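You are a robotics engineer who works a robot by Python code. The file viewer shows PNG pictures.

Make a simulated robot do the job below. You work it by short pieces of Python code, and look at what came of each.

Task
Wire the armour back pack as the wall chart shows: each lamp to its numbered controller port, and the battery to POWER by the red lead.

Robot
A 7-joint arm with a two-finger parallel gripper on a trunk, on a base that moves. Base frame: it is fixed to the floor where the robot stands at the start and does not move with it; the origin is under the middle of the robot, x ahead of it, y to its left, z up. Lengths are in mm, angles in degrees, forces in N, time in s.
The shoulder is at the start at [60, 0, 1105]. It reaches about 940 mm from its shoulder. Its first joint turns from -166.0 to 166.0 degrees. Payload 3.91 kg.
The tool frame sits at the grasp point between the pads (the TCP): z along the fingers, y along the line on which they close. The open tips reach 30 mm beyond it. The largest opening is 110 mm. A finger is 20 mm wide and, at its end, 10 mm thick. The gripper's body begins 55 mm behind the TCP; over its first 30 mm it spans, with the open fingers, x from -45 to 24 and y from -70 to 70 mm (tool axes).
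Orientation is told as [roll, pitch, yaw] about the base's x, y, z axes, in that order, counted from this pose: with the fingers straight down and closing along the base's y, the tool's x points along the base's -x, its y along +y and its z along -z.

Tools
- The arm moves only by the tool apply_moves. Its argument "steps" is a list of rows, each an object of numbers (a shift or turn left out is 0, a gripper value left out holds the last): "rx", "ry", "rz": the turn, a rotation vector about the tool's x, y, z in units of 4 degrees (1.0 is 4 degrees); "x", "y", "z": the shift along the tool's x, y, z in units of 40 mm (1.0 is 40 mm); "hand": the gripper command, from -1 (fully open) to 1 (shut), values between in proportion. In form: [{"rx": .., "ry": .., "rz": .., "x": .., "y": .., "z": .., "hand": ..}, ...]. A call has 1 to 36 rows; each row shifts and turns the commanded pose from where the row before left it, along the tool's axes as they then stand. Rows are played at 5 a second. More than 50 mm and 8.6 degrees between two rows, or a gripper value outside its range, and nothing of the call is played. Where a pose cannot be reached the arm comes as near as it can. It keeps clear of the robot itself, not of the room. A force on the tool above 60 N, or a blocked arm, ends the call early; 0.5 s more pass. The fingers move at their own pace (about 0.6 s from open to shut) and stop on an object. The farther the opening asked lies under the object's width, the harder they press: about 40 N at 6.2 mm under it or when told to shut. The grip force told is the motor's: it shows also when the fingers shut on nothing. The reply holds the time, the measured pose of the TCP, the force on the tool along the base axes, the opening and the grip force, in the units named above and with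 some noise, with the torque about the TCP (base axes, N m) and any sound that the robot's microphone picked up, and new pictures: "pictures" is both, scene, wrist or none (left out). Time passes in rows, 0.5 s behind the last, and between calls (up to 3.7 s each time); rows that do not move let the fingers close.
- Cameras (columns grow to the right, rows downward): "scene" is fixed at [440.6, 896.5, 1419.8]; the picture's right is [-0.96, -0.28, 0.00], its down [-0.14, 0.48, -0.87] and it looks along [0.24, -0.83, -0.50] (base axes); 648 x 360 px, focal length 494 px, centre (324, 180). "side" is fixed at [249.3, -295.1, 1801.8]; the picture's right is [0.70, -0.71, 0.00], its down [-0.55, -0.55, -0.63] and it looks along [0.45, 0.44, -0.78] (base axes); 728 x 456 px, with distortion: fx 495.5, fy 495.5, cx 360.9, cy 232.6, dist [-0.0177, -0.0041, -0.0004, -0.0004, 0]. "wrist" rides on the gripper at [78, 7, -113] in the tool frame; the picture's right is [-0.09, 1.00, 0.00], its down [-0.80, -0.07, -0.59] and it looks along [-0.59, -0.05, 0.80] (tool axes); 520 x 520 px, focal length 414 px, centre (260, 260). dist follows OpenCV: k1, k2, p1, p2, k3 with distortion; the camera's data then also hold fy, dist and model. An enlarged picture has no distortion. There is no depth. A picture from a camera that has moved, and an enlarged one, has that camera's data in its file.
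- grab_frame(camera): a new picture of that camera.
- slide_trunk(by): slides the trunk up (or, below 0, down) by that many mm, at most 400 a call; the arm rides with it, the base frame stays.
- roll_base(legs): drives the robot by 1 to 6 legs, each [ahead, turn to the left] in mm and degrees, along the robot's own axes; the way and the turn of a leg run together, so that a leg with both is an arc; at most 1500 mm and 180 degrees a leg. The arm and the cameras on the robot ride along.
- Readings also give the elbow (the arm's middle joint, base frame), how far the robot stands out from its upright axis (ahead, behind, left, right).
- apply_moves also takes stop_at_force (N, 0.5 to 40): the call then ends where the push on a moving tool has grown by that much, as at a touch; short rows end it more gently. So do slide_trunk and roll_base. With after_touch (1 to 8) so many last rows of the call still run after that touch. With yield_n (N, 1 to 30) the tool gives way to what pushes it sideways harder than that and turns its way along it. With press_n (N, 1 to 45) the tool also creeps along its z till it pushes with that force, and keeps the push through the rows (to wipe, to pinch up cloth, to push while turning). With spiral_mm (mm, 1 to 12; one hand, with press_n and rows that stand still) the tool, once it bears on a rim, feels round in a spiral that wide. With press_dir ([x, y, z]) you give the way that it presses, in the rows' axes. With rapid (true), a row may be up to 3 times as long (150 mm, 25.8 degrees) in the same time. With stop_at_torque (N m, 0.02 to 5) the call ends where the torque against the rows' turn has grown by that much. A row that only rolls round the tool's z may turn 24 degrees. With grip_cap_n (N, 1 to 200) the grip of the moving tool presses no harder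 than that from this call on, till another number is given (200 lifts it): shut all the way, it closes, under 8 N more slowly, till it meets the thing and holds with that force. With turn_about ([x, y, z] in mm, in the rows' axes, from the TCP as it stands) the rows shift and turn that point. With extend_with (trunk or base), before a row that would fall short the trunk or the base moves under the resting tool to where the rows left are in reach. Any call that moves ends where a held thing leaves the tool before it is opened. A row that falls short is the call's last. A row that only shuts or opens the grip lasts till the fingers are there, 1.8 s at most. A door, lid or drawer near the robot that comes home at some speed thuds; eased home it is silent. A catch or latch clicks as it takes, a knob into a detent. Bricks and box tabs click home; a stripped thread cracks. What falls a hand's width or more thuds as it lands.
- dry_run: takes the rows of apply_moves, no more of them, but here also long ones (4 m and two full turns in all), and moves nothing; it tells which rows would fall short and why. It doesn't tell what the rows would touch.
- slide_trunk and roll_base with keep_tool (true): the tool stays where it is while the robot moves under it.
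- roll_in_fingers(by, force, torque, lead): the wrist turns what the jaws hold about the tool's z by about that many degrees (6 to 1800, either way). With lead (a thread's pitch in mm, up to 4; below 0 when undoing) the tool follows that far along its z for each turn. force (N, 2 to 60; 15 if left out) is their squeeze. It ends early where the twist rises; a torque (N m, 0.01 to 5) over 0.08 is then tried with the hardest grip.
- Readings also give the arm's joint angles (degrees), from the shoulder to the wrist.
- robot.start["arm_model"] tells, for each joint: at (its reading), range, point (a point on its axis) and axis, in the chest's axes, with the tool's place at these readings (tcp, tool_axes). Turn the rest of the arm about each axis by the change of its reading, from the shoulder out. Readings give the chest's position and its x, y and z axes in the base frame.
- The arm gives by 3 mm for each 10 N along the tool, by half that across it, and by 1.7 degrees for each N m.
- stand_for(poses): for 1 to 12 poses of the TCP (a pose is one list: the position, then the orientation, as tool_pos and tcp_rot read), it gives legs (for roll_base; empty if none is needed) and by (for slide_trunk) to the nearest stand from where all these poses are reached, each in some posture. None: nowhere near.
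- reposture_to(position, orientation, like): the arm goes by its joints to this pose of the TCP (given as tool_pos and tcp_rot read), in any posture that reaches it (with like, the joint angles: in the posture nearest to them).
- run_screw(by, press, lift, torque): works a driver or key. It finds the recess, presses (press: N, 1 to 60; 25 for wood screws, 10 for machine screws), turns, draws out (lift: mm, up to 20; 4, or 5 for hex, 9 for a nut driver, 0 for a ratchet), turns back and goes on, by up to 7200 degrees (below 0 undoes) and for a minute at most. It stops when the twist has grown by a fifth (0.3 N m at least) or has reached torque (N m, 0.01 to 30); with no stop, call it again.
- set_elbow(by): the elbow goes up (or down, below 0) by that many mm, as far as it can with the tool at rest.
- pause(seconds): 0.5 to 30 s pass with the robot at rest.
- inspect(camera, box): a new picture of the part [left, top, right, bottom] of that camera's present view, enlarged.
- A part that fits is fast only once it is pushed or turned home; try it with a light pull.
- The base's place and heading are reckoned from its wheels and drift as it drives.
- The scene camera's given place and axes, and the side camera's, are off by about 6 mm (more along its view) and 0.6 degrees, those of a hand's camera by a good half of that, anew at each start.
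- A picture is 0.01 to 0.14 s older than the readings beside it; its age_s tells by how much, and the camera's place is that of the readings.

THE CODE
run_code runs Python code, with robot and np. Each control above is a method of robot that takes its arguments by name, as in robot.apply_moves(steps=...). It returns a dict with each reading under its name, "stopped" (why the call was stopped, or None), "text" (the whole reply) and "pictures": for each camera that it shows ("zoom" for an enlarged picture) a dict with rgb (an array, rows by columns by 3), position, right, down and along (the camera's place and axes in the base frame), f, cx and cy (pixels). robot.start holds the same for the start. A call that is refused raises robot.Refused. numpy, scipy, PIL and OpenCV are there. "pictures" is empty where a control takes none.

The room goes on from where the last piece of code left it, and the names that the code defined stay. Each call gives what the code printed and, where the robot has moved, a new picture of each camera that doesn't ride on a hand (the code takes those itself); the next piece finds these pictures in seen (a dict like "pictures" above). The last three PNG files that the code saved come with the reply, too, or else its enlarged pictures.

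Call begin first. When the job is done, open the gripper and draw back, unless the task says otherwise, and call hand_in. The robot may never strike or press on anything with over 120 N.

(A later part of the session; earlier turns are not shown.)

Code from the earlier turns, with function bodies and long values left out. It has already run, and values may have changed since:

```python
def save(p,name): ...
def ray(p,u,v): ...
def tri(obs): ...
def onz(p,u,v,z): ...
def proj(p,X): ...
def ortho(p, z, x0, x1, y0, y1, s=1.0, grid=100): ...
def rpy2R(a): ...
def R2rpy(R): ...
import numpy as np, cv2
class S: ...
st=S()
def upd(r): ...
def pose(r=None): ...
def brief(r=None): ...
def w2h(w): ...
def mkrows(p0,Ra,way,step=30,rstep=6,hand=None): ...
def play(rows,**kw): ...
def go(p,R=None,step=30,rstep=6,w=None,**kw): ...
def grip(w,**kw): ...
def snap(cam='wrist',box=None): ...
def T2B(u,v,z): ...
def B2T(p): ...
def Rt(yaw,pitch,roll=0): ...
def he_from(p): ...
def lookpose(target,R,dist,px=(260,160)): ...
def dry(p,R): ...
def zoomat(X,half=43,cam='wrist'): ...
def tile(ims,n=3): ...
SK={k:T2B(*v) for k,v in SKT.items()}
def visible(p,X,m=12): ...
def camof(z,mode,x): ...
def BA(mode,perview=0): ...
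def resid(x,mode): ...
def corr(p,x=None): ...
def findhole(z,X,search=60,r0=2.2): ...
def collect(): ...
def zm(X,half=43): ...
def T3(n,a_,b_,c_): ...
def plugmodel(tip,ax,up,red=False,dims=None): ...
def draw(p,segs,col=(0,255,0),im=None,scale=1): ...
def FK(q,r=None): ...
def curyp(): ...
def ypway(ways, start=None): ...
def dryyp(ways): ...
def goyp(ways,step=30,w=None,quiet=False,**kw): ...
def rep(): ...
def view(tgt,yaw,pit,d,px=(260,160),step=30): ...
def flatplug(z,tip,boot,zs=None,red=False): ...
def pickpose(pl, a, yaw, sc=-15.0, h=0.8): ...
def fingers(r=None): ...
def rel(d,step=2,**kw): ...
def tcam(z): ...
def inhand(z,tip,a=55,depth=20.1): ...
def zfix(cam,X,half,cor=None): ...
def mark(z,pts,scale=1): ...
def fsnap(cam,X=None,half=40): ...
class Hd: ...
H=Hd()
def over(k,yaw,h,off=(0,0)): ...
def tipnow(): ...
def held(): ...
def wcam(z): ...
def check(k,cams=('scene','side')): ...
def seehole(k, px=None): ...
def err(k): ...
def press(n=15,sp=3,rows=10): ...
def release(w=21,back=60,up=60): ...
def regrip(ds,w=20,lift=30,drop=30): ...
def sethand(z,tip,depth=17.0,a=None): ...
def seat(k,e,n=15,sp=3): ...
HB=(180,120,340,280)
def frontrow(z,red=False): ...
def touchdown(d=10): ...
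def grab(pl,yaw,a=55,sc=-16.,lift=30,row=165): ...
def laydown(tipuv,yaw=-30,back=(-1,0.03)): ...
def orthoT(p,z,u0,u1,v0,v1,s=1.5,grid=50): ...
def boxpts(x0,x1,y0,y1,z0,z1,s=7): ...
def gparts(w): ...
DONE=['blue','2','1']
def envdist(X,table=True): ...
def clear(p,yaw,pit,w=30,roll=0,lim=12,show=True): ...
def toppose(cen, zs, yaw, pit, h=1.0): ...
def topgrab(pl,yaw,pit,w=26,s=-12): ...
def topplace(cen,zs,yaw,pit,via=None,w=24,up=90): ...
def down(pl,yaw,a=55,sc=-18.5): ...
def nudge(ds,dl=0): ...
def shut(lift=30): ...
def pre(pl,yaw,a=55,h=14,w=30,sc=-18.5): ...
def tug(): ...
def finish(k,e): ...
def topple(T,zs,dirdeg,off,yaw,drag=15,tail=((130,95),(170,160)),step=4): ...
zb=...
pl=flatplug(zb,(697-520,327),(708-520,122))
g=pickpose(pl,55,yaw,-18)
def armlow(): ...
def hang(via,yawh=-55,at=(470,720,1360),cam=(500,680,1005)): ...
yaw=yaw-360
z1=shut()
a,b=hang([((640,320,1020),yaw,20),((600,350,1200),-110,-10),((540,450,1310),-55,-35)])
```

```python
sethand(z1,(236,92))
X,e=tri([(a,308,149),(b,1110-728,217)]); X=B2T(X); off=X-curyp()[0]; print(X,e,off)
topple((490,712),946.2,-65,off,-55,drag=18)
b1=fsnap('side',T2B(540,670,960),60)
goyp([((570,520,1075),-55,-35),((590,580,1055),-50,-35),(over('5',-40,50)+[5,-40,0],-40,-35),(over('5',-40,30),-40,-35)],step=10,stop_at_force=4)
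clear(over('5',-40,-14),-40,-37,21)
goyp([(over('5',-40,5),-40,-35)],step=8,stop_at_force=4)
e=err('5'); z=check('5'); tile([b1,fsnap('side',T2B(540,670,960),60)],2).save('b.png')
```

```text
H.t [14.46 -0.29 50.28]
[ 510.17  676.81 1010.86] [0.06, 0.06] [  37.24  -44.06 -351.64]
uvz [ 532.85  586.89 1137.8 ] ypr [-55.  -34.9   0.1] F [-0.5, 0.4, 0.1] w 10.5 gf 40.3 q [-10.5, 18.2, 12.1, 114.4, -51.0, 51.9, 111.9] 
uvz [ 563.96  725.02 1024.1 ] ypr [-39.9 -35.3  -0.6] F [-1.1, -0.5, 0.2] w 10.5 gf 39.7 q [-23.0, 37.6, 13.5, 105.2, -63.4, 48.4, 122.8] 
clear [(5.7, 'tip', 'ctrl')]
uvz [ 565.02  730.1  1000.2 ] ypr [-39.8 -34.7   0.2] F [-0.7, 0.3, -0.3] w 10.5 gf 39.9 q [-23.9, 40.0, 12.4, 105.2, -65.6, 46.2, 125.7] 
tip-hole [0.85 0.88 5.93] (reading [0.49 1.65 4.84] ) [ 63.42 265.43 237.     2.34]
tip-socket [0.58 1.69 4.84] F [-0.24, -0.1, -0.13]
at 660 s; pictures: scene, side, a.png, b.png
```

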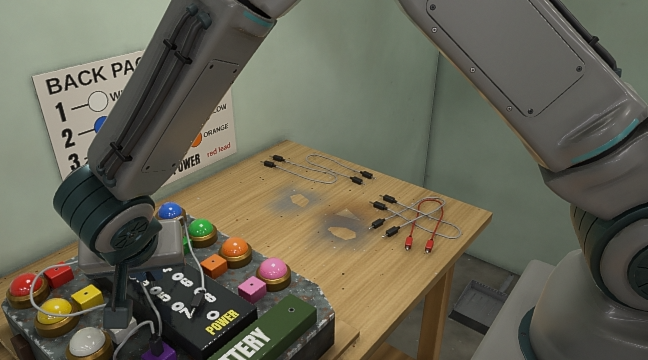

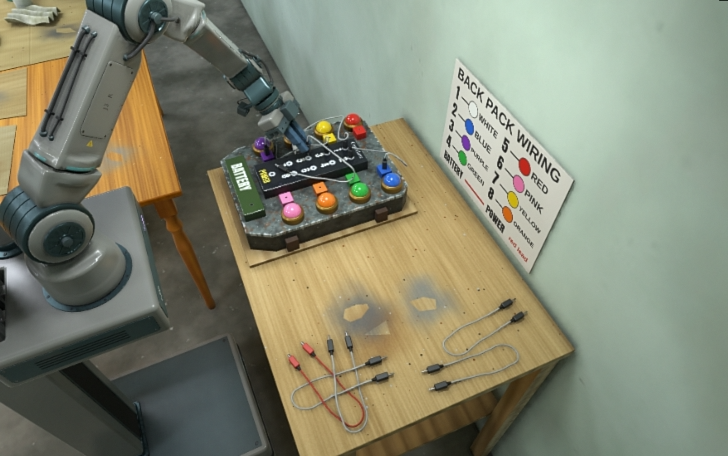

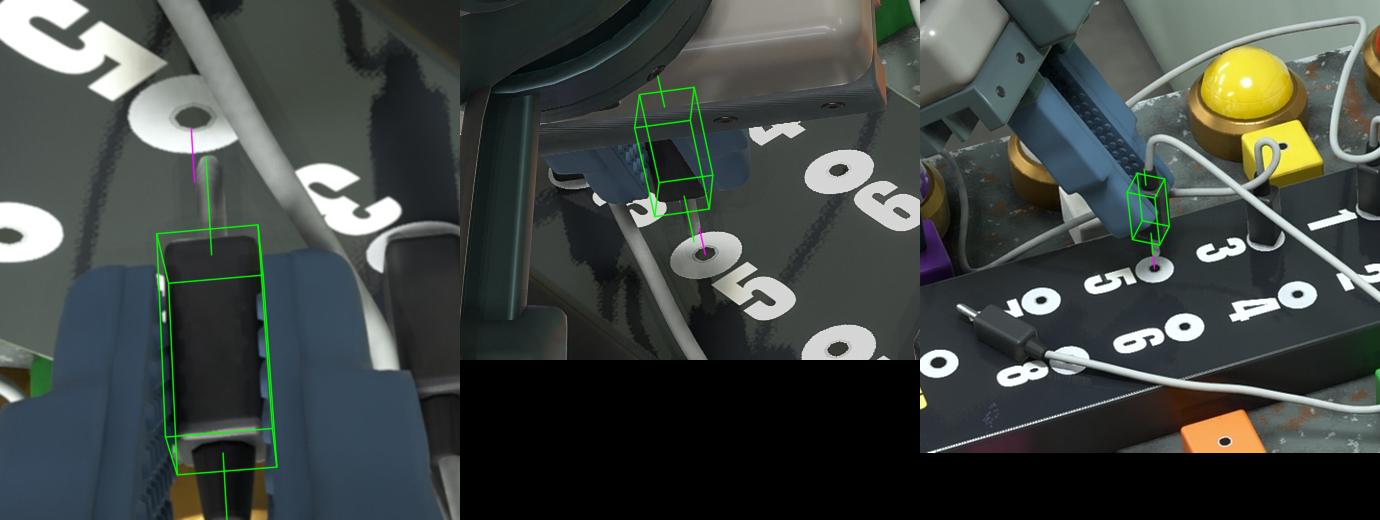

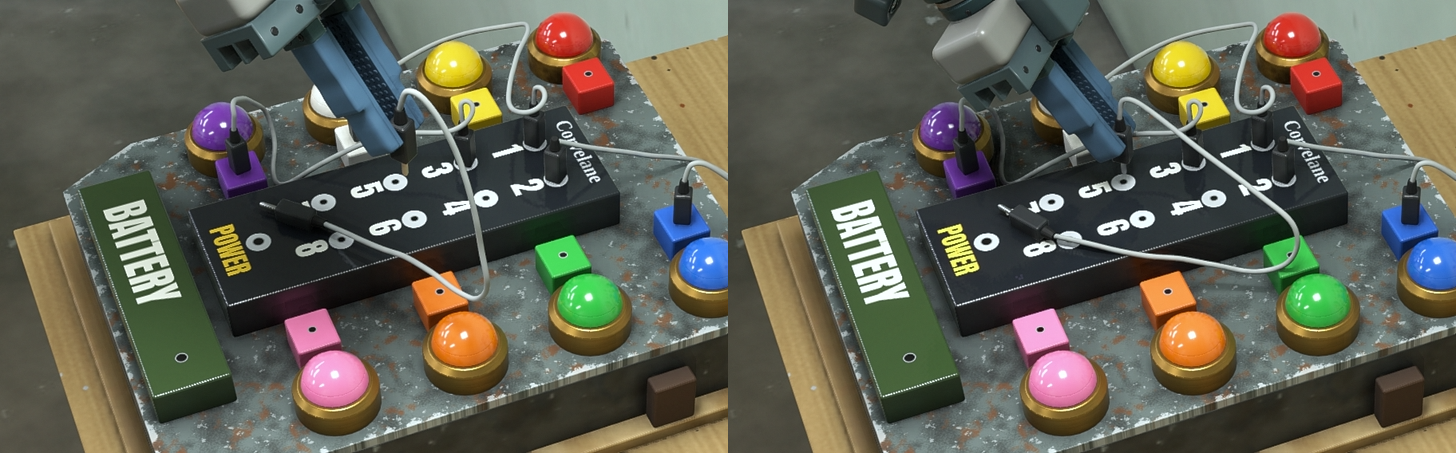

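```python
if finish('5',e):
    grip(40)
    a=view((505,705,952),-50,0,250); za=zm(T2B(505,705,952),70); tile([a,za],2).save('a.png')
```

```text
tip-hole [0.18 0.39 3.23] (reading [-0.16  0.7   2.57] ) [ 54.45 261.27 246.98   2.34]
uvz [563.59 729.09 984.3 ] ypr [-43.4 -36.8   1.2] F [-0.89, 0.08, 6.74] w 10.5 gf 39.9 q [-27.5, 42.2, 8.6, 104.9, -66.4, 45.9, 131.5] 
    ['the tool went since the first touch: [-0.5, 1.4, -3.6]']
depth [  0.09  -0.49 -10.87] F [3.59, 3.19, 8.17] NO SNAP
at 680 s; pictures: scene, side, c.png
```

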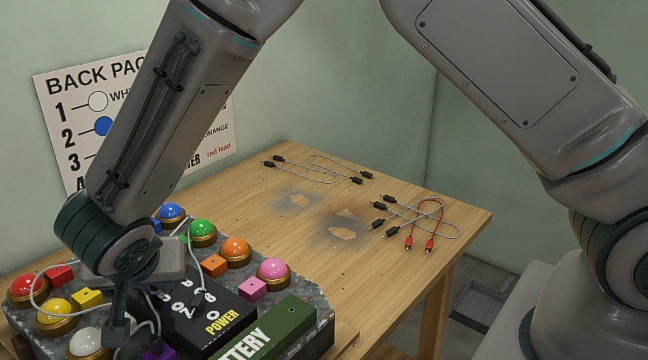

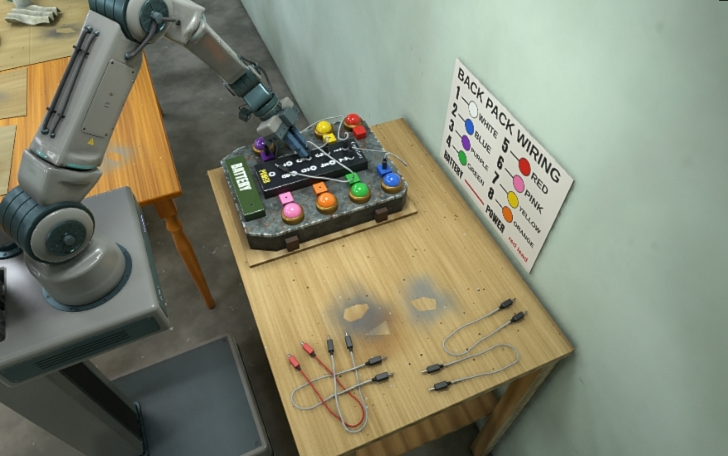

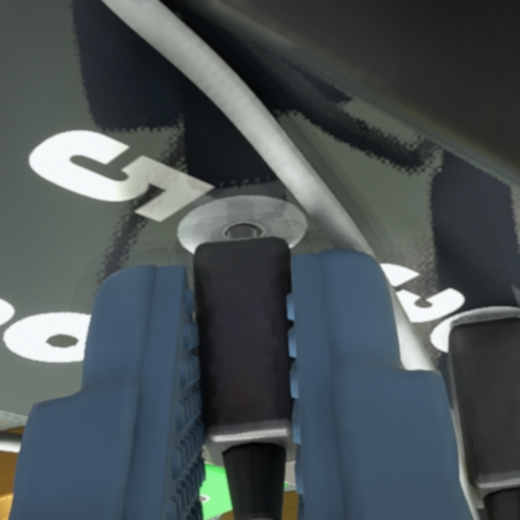

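```python
rel((0,0,2),step=0.5); upd(robot.pause(seconds=0.5)); rep()
grip(18); upd(robot.pause(seconds=0.5)); rep()
g=over('5',-41,-5.0); goyp([(g,-41,-36)],step=2,stop_at_force=4); upd(robot.pause(seconds=0.5))
z0=wcam(snap('wrist',(180,100,340,260))); s=fsnap('side',SK['5']+[0,0,22.],38); tile([z0,s],2).save('a.png')
```

```text
uvz [563.54 728.96 984.3 ] ypr [-43.6 -36.6   1.4] F [3.88, 3.36, 4.33] w 10.5 gf 40.4 q [-27.7, 42.1, 8.5, 105.1, -66.4, 45.7, 131.6] 
uvz [561.68 729.28 984.6 ] ypr [-43.5 -36.5   1.3] F [-0.14, -0.09, 0.12] w 17.7 gf 0.1 q [-27.7, 42.1, 8.5, 105.2, -66.4, 45.7, 131.6] 
uvz [564.68 725.64 988.4 ] ypr [-40.9 -35.9  -1. ] F [0.3, 0.2, 0.3] w 17.7 gf 0.0 q [-26.6, 41.7, 9.3, 104.6, -65.1, 46.4, 127.4]
at 685 s; pictures: scene, side, a.png
```

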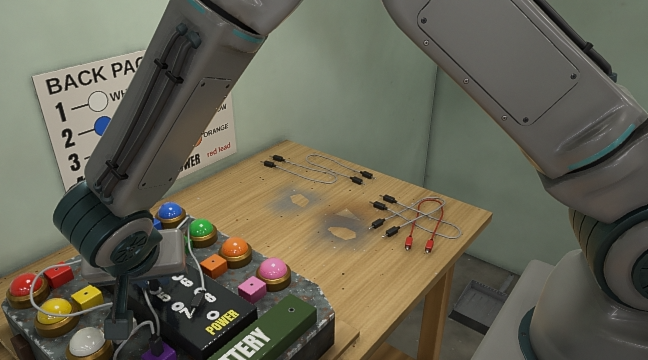

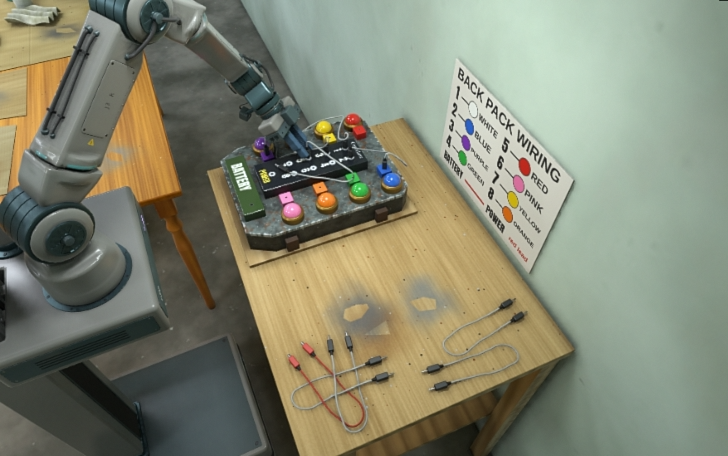

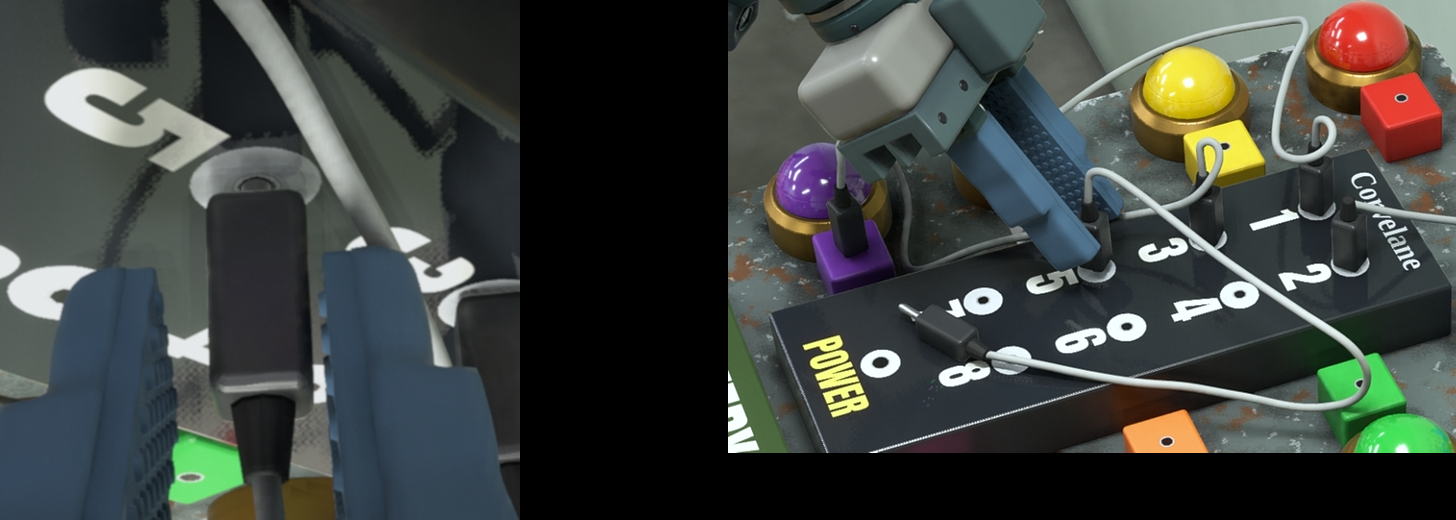

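```python
p,R=pose(); go(p+R[:,1]*1.5,R,step=1)
grip(0); upd(robot.pause(seconds=0.5)); rep(); zb0=tipnow()[2]
r=press(16,None,14); upd(robot.pause(seconds=0.5)); print('sank',zb0-tipnow()[2],st.last['mean force'])
z0=wcam(snap('wrist',(180,100,340,260))); s=fsnap('side',SK['5']+[0,0,22.],38); tile([z0,s],2).save('a.png')
```

```text
uvz [565.1  728.84 988.3 ] ypr [-40.9 -36.1  -0.7] F [1.42, 0.26, 0.69] w 10.9 gf 40.1 q [-26.7, 41.9, 9.3, 104.3, -65.1, 46.5, 127.4] 
uvz [566.31 728.8  984.6 ] ypr [-41.1 -36.8  -0.6] F [1.42, -0.68, 13.68] w 10.9 gf 40.8 q [-27.4, 42.5, 8.6, 104.3, -66.0, 46.3, 128.9] 
    ['heard: snap']
sank 3.4783387176856877 [1.89, -1.12, 15.11]
at 690 s; pictures: scene, side, a.png
```

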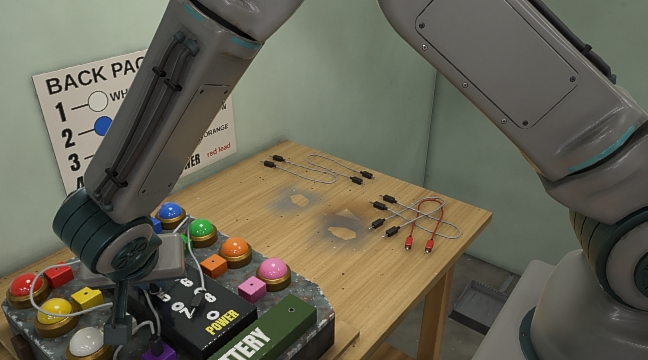

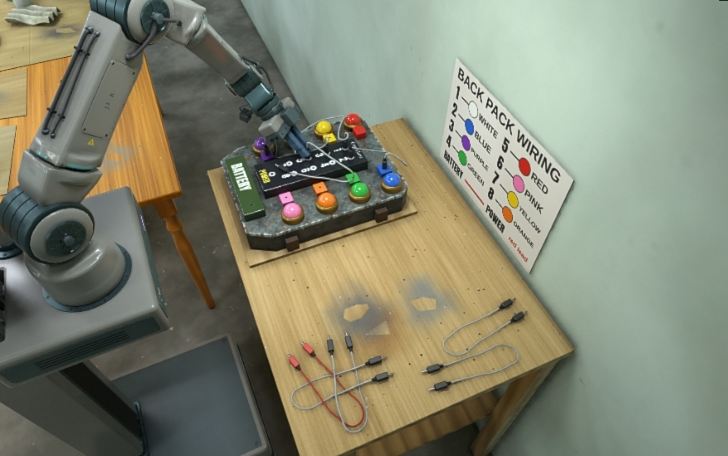

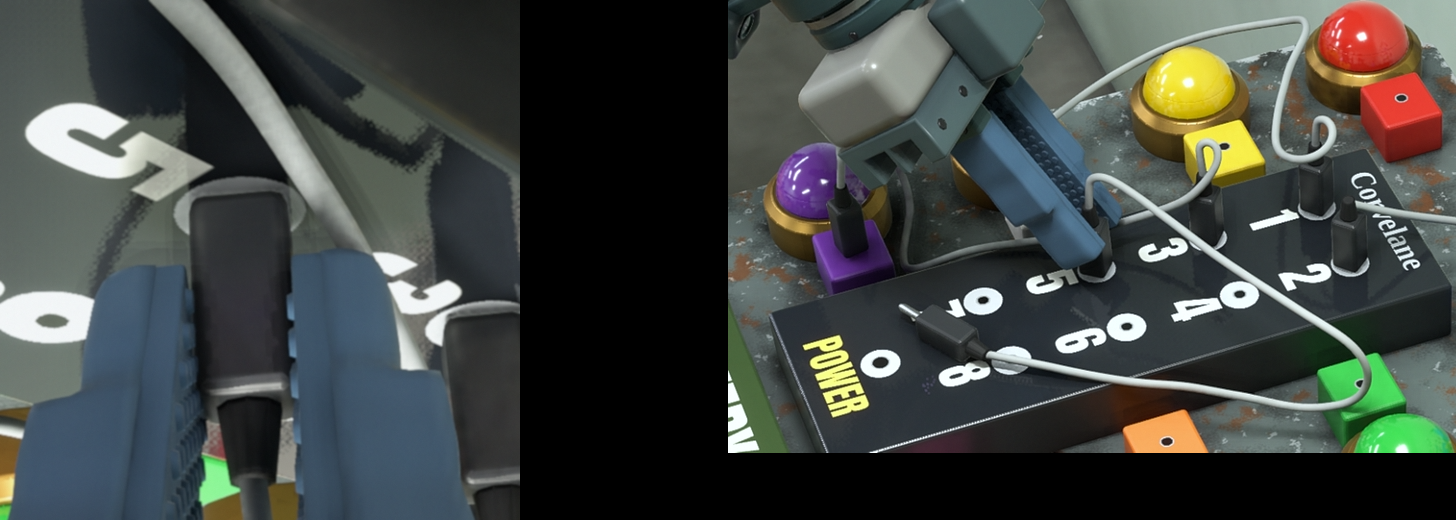

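```python
def tug():
    z0=tipnow()[2]
    for i in range(5):
        f0=st.last['mean force'][2]
        if f0<-1.6: break
        d=float(np.clip((f0+2.5)/3.5,0.5,3.0))
        rel((0,0,d),step=0.3,stop_at_force=float(np.clip(f0+3,3,20))); upd(robot.pause(seconds=0.6))
    print('tug: F',st.last['mean force'],'rose %.2f'%(tipnow()[2]-z0))
    return st.last['mean force'][2]<-1.5 and tipnow()[2]-z0<0.8
if tug():
    DONE.append('5'); release(); grip(40)
    a=view((505,705,952),-50,0,250); za=zm(T2B(505,705,952),70); tile([a,za],2).save('a.png')
```

```text
tug: F [-0.75, 2.18, -0.1] rose 0.02
at 701 s; pictures: scene, side
```

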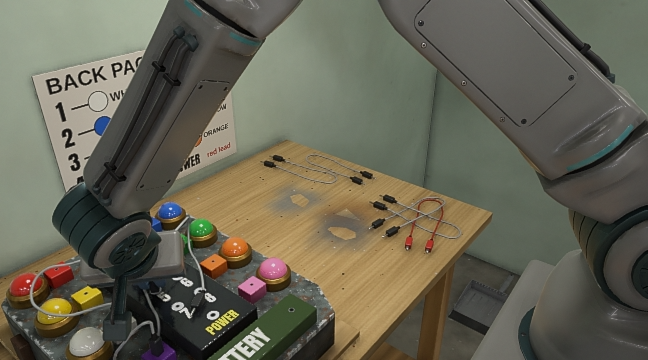

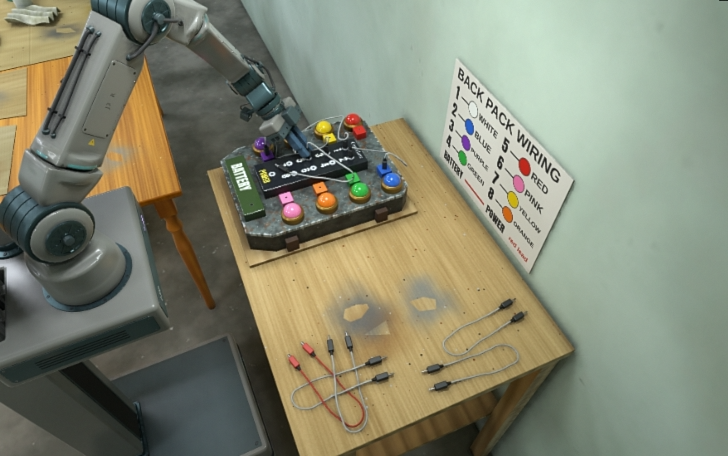

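```python
if tug():
    DONE.append('5'); release(); grip(40)
    a=view((505,705,952),-50,0,250); za=zm(T2B(505,705,952),70); tile([a,za],2).save('a.png')
```

```text
tug: F [0.9, 3.34, -2.34] rose 1.34
at 709 s; pictures: scene, side
```

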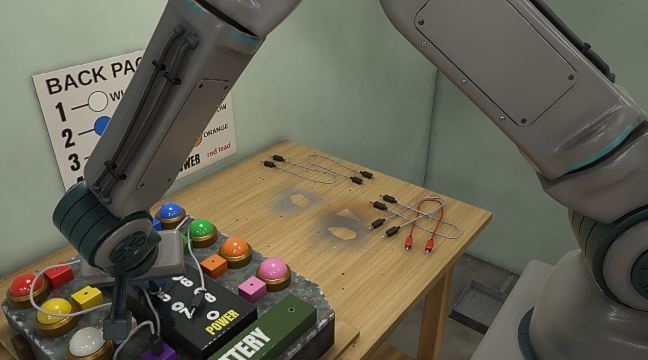

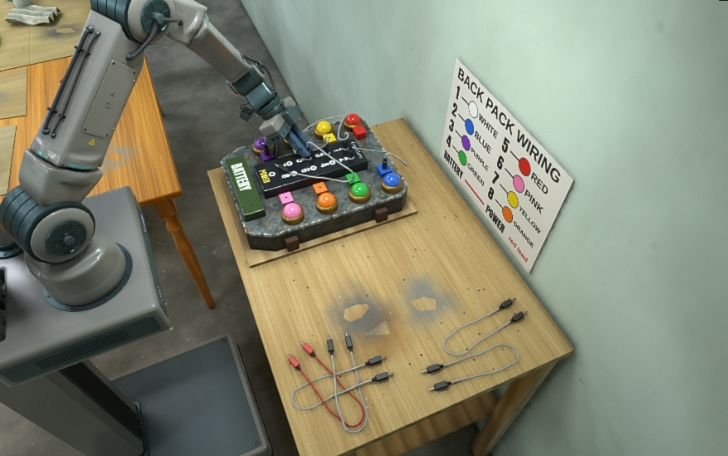

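```python
z2=wcam(snap('wrist',(180,100,340,260))); tile([z0,z2],2).save('a.png'); rep(); print(st.last['text'])
```

```text
uvz [566.02 727.38 986.4 ] ypr [-40.9 -35.4  -0.8] F [0.9, 3.34, -2.34] w 10.8 gf 40.1 q [-26.6, 41.9, 9.0, 104.3, -64.6, 45.6, 126.9] 
time: 708.8
tool_pos: [799.7, 458.2, 986.4]
tcp_rot: [-0.8, -35.4, -63.2]
force: [0.9, 2.8, -1.8]
mean force: [0.9, 3.34, -2.34]
torque: [0.25, 0.01, 0.05]
gripper_width: 10.8
grip_force: 40.1
joint angles: [-26.6, 41.9, 9.0, 104.3, -64.6, 45.6, 126.9]
elbow: [531.7, 489.8, 1422.0]
trunk travel left (down, up): [-608.0, 2.0]
robot x, y, heading: [198.7, 481.1, -21.4]
stands out: [600.0, 258.0, 332.0, 258.0]
chest position: [196.6, 480.8, 1162.5]
chest axes: [[0.9313, -0.3642, -0.0005], [0.3642, 0.9313, -0.0007], [0.0007, 0.0004, 1.0]]
at 709 s; pictures: a.png
```

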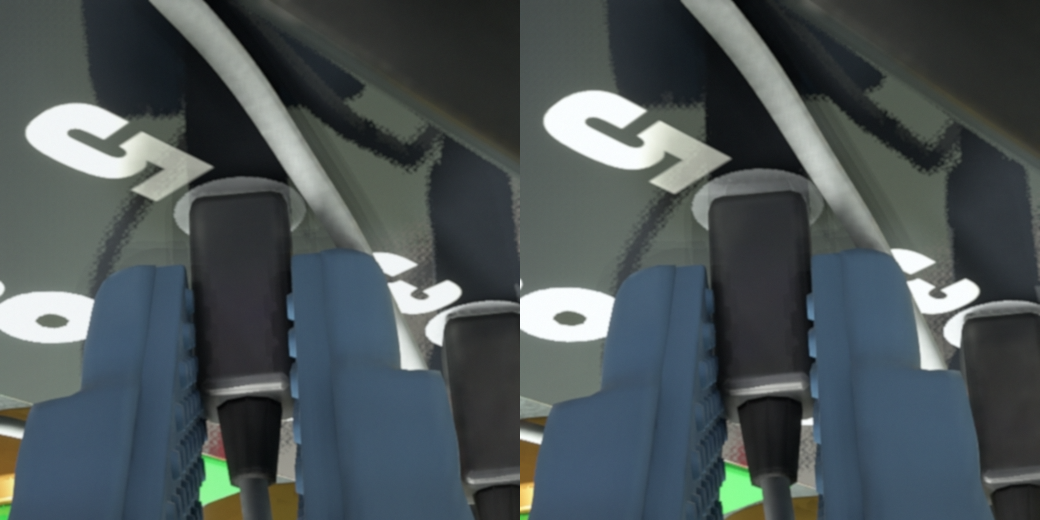

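```python
r=press(18,None,14); upd(robot.pause(seconds=0.5)); print(tipnow()-B2T(SK['5']),st.last['mean force'],st.last['torque'])
z3=wcam(snap('wrist',(180,100,340,260)))
for i in range(8):
    f0=st.last['mean force'][2]
    if f0<1.5: break
    rel((0,0,min(1.5,f0/4)),step=0.4); upd(robot.pause(seconds=0.5)); print(tipnow()-B2T(SK['5']),st.last['mean force'],st.last['torque'],[l for l in st.last['text'].split('\n') if 'heard' in l])
z4=wcam(snap('wrist',(180,100,340,260))); tile([z3,z4],2).save('a.png')
```

```text
uvz [566.39 727.53 984.7 ] ypr [-41.3 -36.5  -0.5] F [-0.65, 1.84, 15.97] w 10.8 gf 40.3 q [-27.6, 42.4, 8.2, 104.2, -65.5, 45.7, 128.4] 
[  2.35  -2.44 -10.51] [-0.5, 2.12, 18.7] [-0.12, -0.08, 0.01]
[  2.56  -2.41 -10.51] [-0.25, 2.08, 13.19] [-0.07, -0.04, -0.02] []
[  2.46  -2.39 -10.44] [-0.19, 2.0, 11.42] [-0.04, -0.09, 0.01] []
[  2.47  -2.46 -10.47] [-0.15, 1.97, 9.03] [-0.04, -0.05, -0.01] []
[  2.48  -2.25 -10.56] [-0.23, 1.82, 4.42] [0.05, -0.06, 0.0] []
[  2.43  -2.32 -10.46] [0.27, 2.61, 2.86] [0.08, -0.01, 0.03] []
[  2.38  -2.38 -10.49] [0.59, 2.56, 0.91] [0.08, -0.1, 0.03] []
at 720 s; pictures: scene, side, a.png
```

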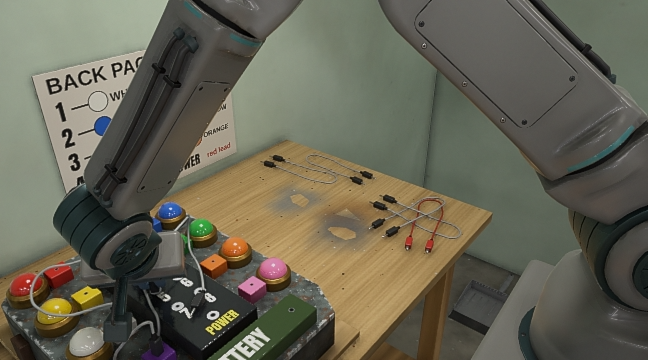

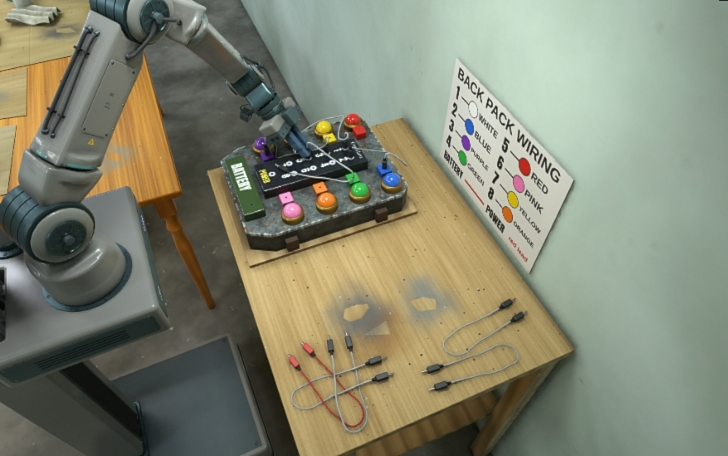

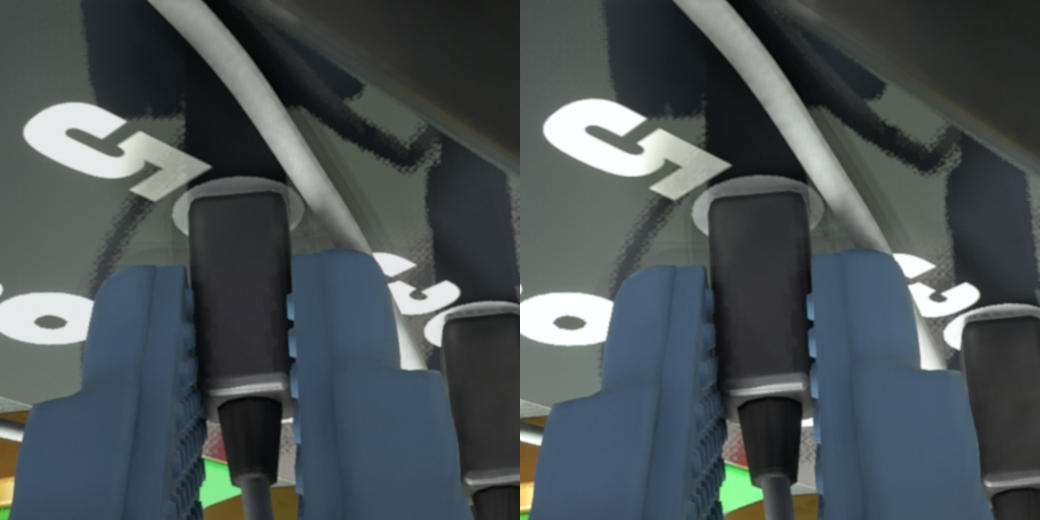

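```python
for i in range(6):
    f0=st.last['mean force'][2]
    if f0<-1.8: break
    rel((0,0,0.4),step=0.2); upd(robot.pause(seconds=0.6)); print(tipnow()-B2T(SK['5']),st.last['mean force'],st.last['torque'])
z5=wcam(snap('wrist',(180,100,340,260))); tile([z4,z5],2).save('a.png')
```

```text
[  2.51  -2.28 -10.43] [1.64, 1.13, 2.14] [0.05, -0.1, 0.05]
[  2.33  -2.36 -10.56] [2.04, 1.0, 2.35] [0.03, -0.14, 0.06]
[  2.39  -2.36 -10.46] [2.51, 0.81, 0.76] [0.03, -0.14, 0.03]
[  2.39  -2.36 -10.46] [2.51, 0.89, 0.66] [0.02, -0.12, 0.06]
[  2.36  -2.28 -10.52] [2.54, 0.3, 0.05] [0.08, -0.12, 0.0]
[  2.3   -2.34 -10.52] [2.79, 0.95, -0.04] [0.12, -0.1, 0.0]
at 727 s; pictures: scene, side, a.png
```

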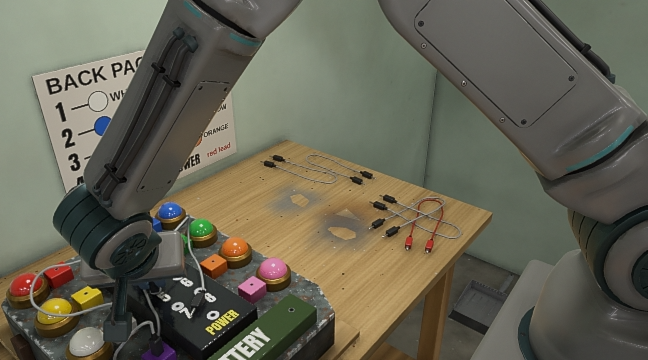

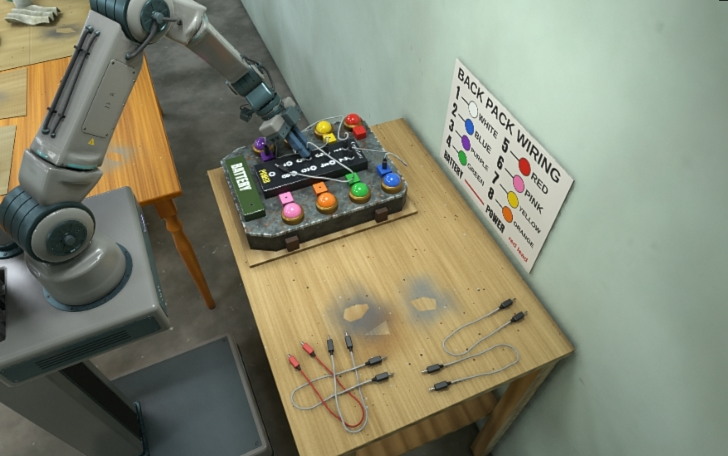

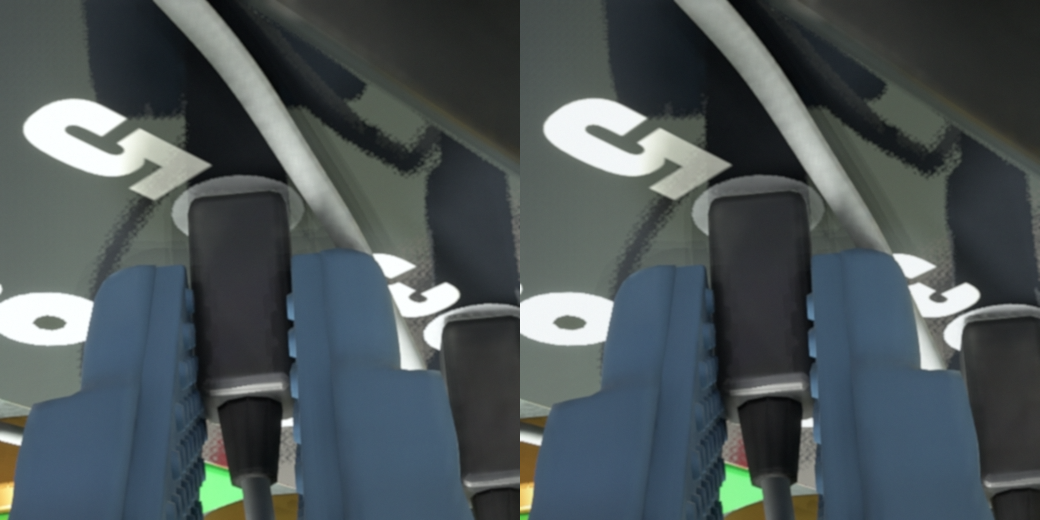

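```python
for i in range(10):
    f0=st.last['mean force'][2]
    if f0<-1.8 or tipnow()[2]-B2T(SK['5'])[2]>-10.0: break
    rel((0,0,0.4),step=0.2); upd(robot.pause(seconds=0.6)); print(tipnow()-B2T(SK['5']),st.last['mean force'],st.last['torque'])
z5=wcam(snap('wrist',(180,100,340,260))); tile([z4,z5],2).save('a.png')
```

```text
[  2.42  -2.28 -10.46] [1.78, 2.58, 0.01] [0.11, -0.1, 0.06]
[  2.36  -2.34 -10.45] [3.0, 0.91, -0.65] [0.17, -0.13, 0.06]
[  2.36  -2.34 -10.45] [2.83, 0.91, -0.53] [0.13, -0.11, 0.01]
[  2.36  -2.34 -10.45] [2.41, 0.65, -0.16] [0.13, -0.09, 0.07]
[  2.36  -2.34 -10.45] [2.94, 0.68, -0.21] [0.16, -0.12, 0.08]
[ 1.8  -2.05 -9.99] [2.53, 0.96, -2.24] [0.16, -0.09, 0.07]
at 734 s; pictures: scene, side, a.png
```

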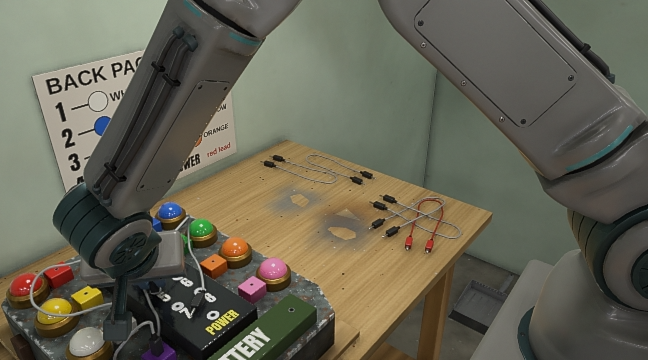

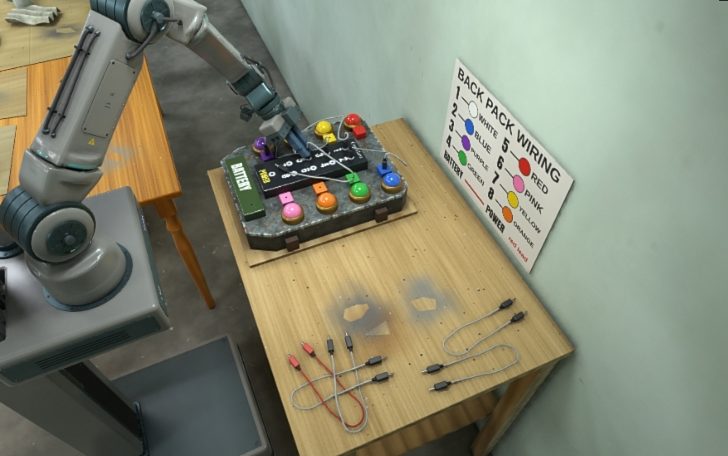

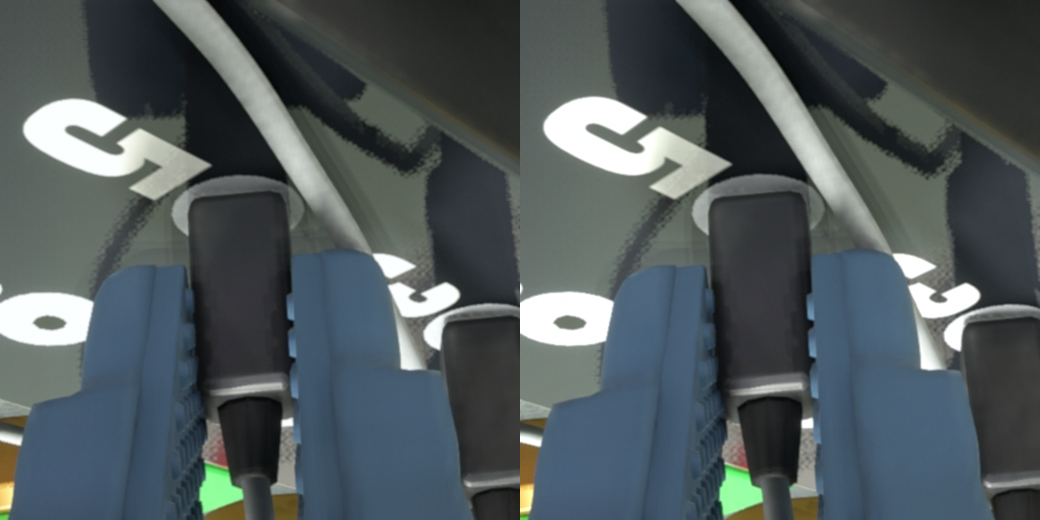

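```python
def heard(r): return [l for l in r['text'].split('\n') if 'heard' in l]
for i in range(14):
    r=rel((0,0,0.7),step=0.35); h=heard(r); r=upd(robot.pause(seconds=0.6)); d=tipnow()-B2T(SK['5']); print(d,r['mean force'],r['torque'],h+heard(r))
    if d[2]>-5.5: break
z6=wcam(snap('wrist',(180,100,340,260)))
print('in')
for i in range(22):
    r=rel((0,0,-0.7),step=0.35); h=heard(r); r=upd(robot.pause(seconds=0.6)); d=tipnow()-B2T(SK['5']); print(d,r['mean force'],r['torque'],h+heard(r))
    if r['mean force'][2]>14: break
z7=wcam(snap('wrist',(180,100,340,260))); tile([z6,z7],2).save('a.png')
```

```text
[ 1.67 -1.99 -9.99] [2.78, 0.82, -2.92] [0.14, -0.09, 0.02] []
[ 1.67 -1.99 -9.99] [2.75, 1.16, -3.03] [0.16, -0.1, 0.03] []
[ 2.22 -0.87 -9.25] [3.8, -0.36, -3.01] [0.13, -0.14, 0.03] []
[ 2.22 -0.87 -9.25] [3.37, -0.55, -3.09] [0.15, -0.13, 0.09] []
[ 2.22 -0.87 -9.25] [3.08, -0.3, -2.9] [0.11, -0.1, 0.03] []
[ 2.55 -1.63 -3.76] [1.73, -1.61, -2.23] [-0.03, -0.09, 0.02] []
in
[ 2.52 -1.54 -3.86] [1.88, -1.64, -1.97] [0.0, -0.12, 0.04] []
[ 2.47 -1.78 -3.8 ] [2.14, -1.56, -0.19] [-0.09, -0.16, 0.03] []
[ 2.5  -1.74 -3.77] [2.38, -2.1, 1.83] [-0.12, -0.08, -0.01] []
[ 2.53 -1.71 -3.8 ] [2.14, -0.75, 2.33] [-0.07, -0.09, 0.04] []
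[ 2.44 -1.75 -4.1 ] [1.9, -0.41, 3.76] [-0.07, -0.12, 0.04] []
[ 0.2  -1.46 -4.57] [1.86, -0.56, 5.97] [-0.14, -0.13, 0.03] []
[ 0.17 -1.49 -4.8 ] [1.22, 0.51, 6.18] [-0.05, -0.11, 0.05] []
[ 0.17 -1.49 -4.8 ] [1.19, 1.19, 6.44] [-0.03, -0.12, 0.02] []
[ 1.67 -0.32 -5.9 ] [1.33, 0.89, 7.63] [-0.08, -0.11, 0.01] []
[ 1.77 -0.33 -6.01] [1.81, 0.13, 8.41] [-0.1, -0.18, 0.02] []
[ 1.43 -1.87 -5.01] [1.72, -0.36, 8.49] [-0.12, -0.2, 0.03] []
[ 1.47 -1.96 -5.21] [1.18, 0.94, 10.45] [-0.1, -0.13, 0.02] []
[ 1.47 -1.96 -5.21] [1.03, 0.94, 10.06] [-0.12, -0.14, 0.06] []
[ 1.63 -2.67 -5.74] [-0.88, 0.57, 11.47] [-0.13, -0.09, -0.02] []
[ 1.79 -2.02 -7.5 ] [-0.52, 0.9, 9.11] [-0.11, -0.02, -0.03] []
[ 2.91 -1.61 -9.14] [1.16, 1.15, 9.16] [-0.03, -0.13, 0.02] []
[ 2.91 -1.61 -9.14] [1.14, 1.2, 8.52] [-0.05, -0.13, -0.03] []
[ 1.44 -0.99 -9.93] [0.1, 2.37, 9.1] [-0.02, -0.08, 0.0] []
[ 2.45 -0.86 -9.83] [0.48, 2.62, 10.53] [-0.01, -0.11, 0.04] []
[ 2.52 -0.92 -9.83] [-1.73, 2.5, 10.76] [-0.03, -0.02, 0.01] []
[ 2.43 -1.01 -9.8 ] [-0.11, 2.31, 12.82] [-0.02, -0.06, 0.0] []
[ 2.37 -1.01 -9.77] [-0.09, 2.43, 14.78] [-0.07, -0.08, 0.02] []
at 772 s; pictures: scene, side, a.png
```

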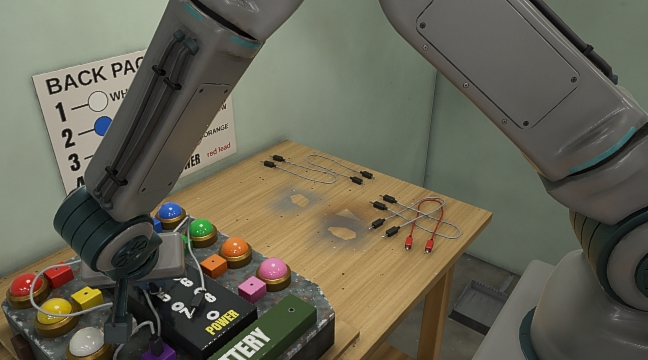

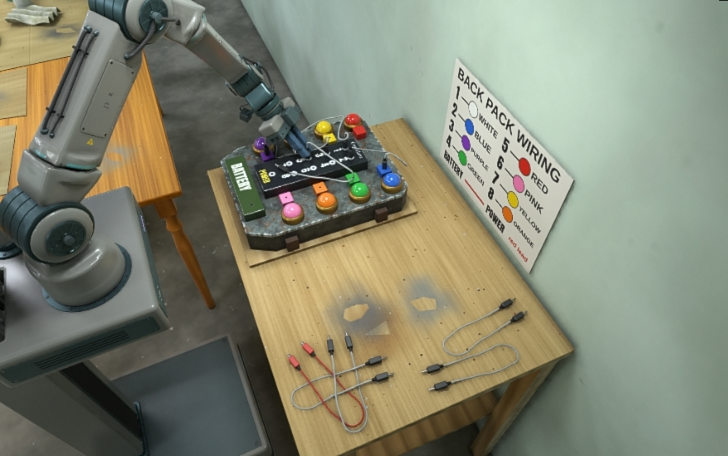

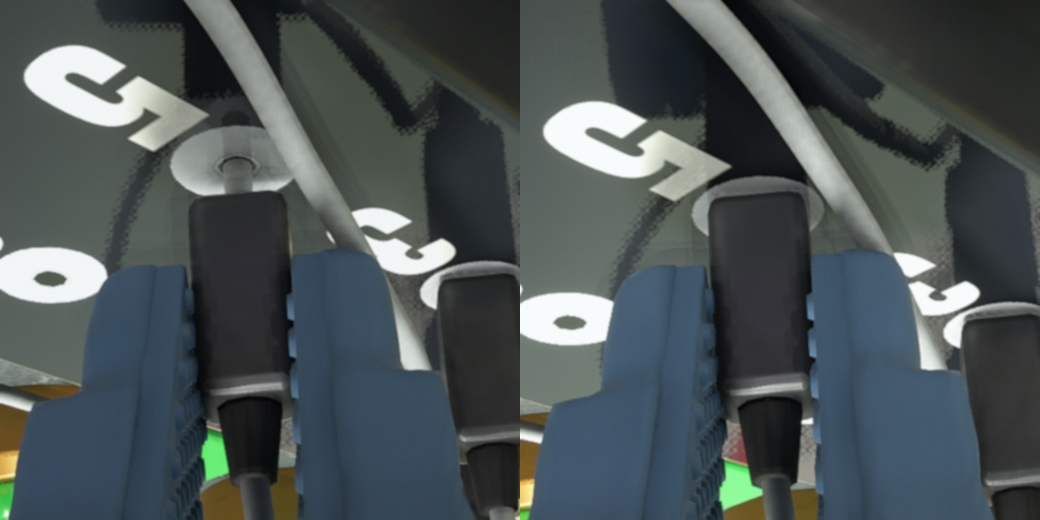

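```python
p,R=pose(); H.t=R.T@(SK['5']-[0,0,14.]-p); print(H.t)
rel((0,0,23),step=2); upd(robot.pause(seconds=0.6)); rep(); print(tipnow()-B2T(SK['5']))
z6=wcam(snap('wrist',HB)); z7=check('5'); save(z6,'b.png')
```

```text
[18.93 -1.08 52.25]
uvz [567.81 726.71 997.2 ] ypr [-40.9 -36.   -0.9] F [0.02, -0.55, 0.92] w 10.8 gf 40.1 q [-27.1, 40.8, 8.3, 104.1, -63.2, 46.4, 125.2] 
[ 0.9  -2.15 -2.37]
tip-socket [ 0.82 -1.96 -2.37] F [0.13, -0.48, 1.48]
at 776 s; pictures: scene, side, a.png, b.png
```

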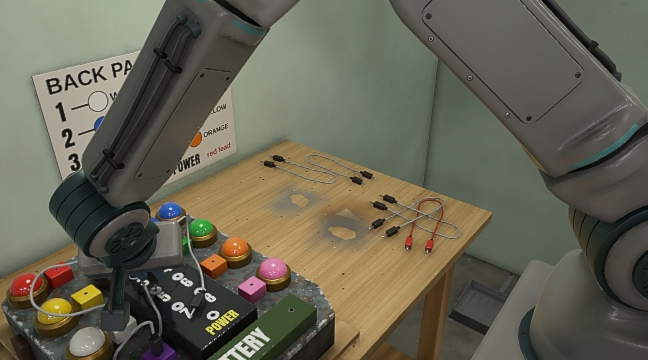

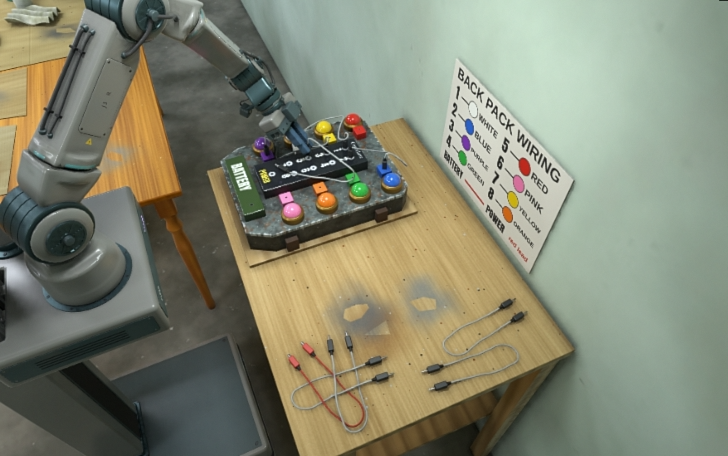

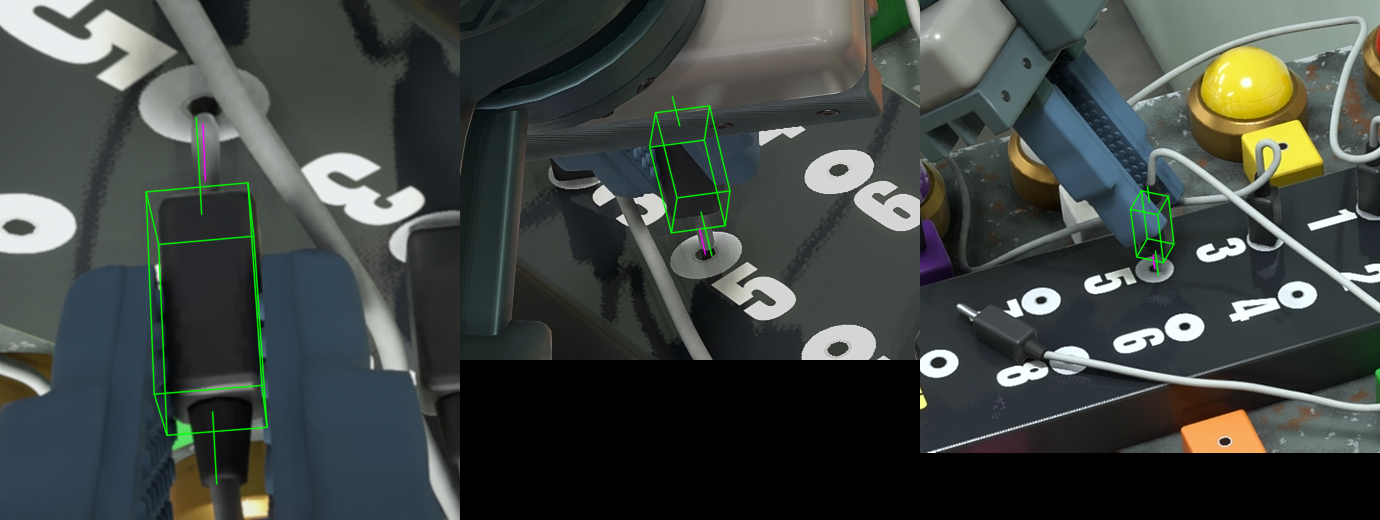

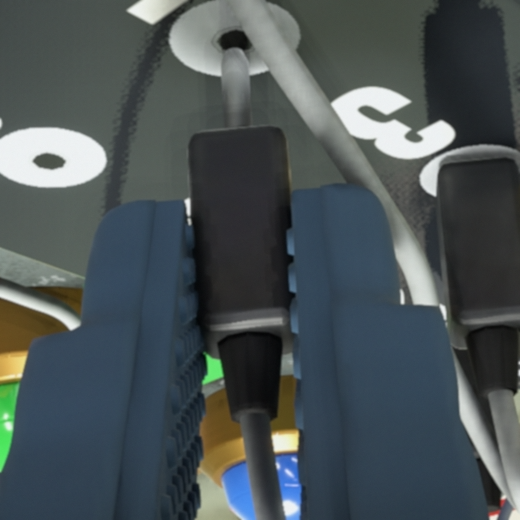

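```python
rel((0,0,5),step=2); upd(robot.pause(seconds=0.6)); z1=wcam(snap('wrist',HB)); sethand(z1,(233,47),depth=17.5)
e=err('5')
ok=seat('5',e) if e is not None else None
z7=wcam(snap('wrist',(180,100,340,260))); tile([z1,z7],2).save('a.png')
```

```text
H.t [18.09 -0.37 56.35]
no hole
at 778 s; pictures: scene, side, c.png, a.png
```

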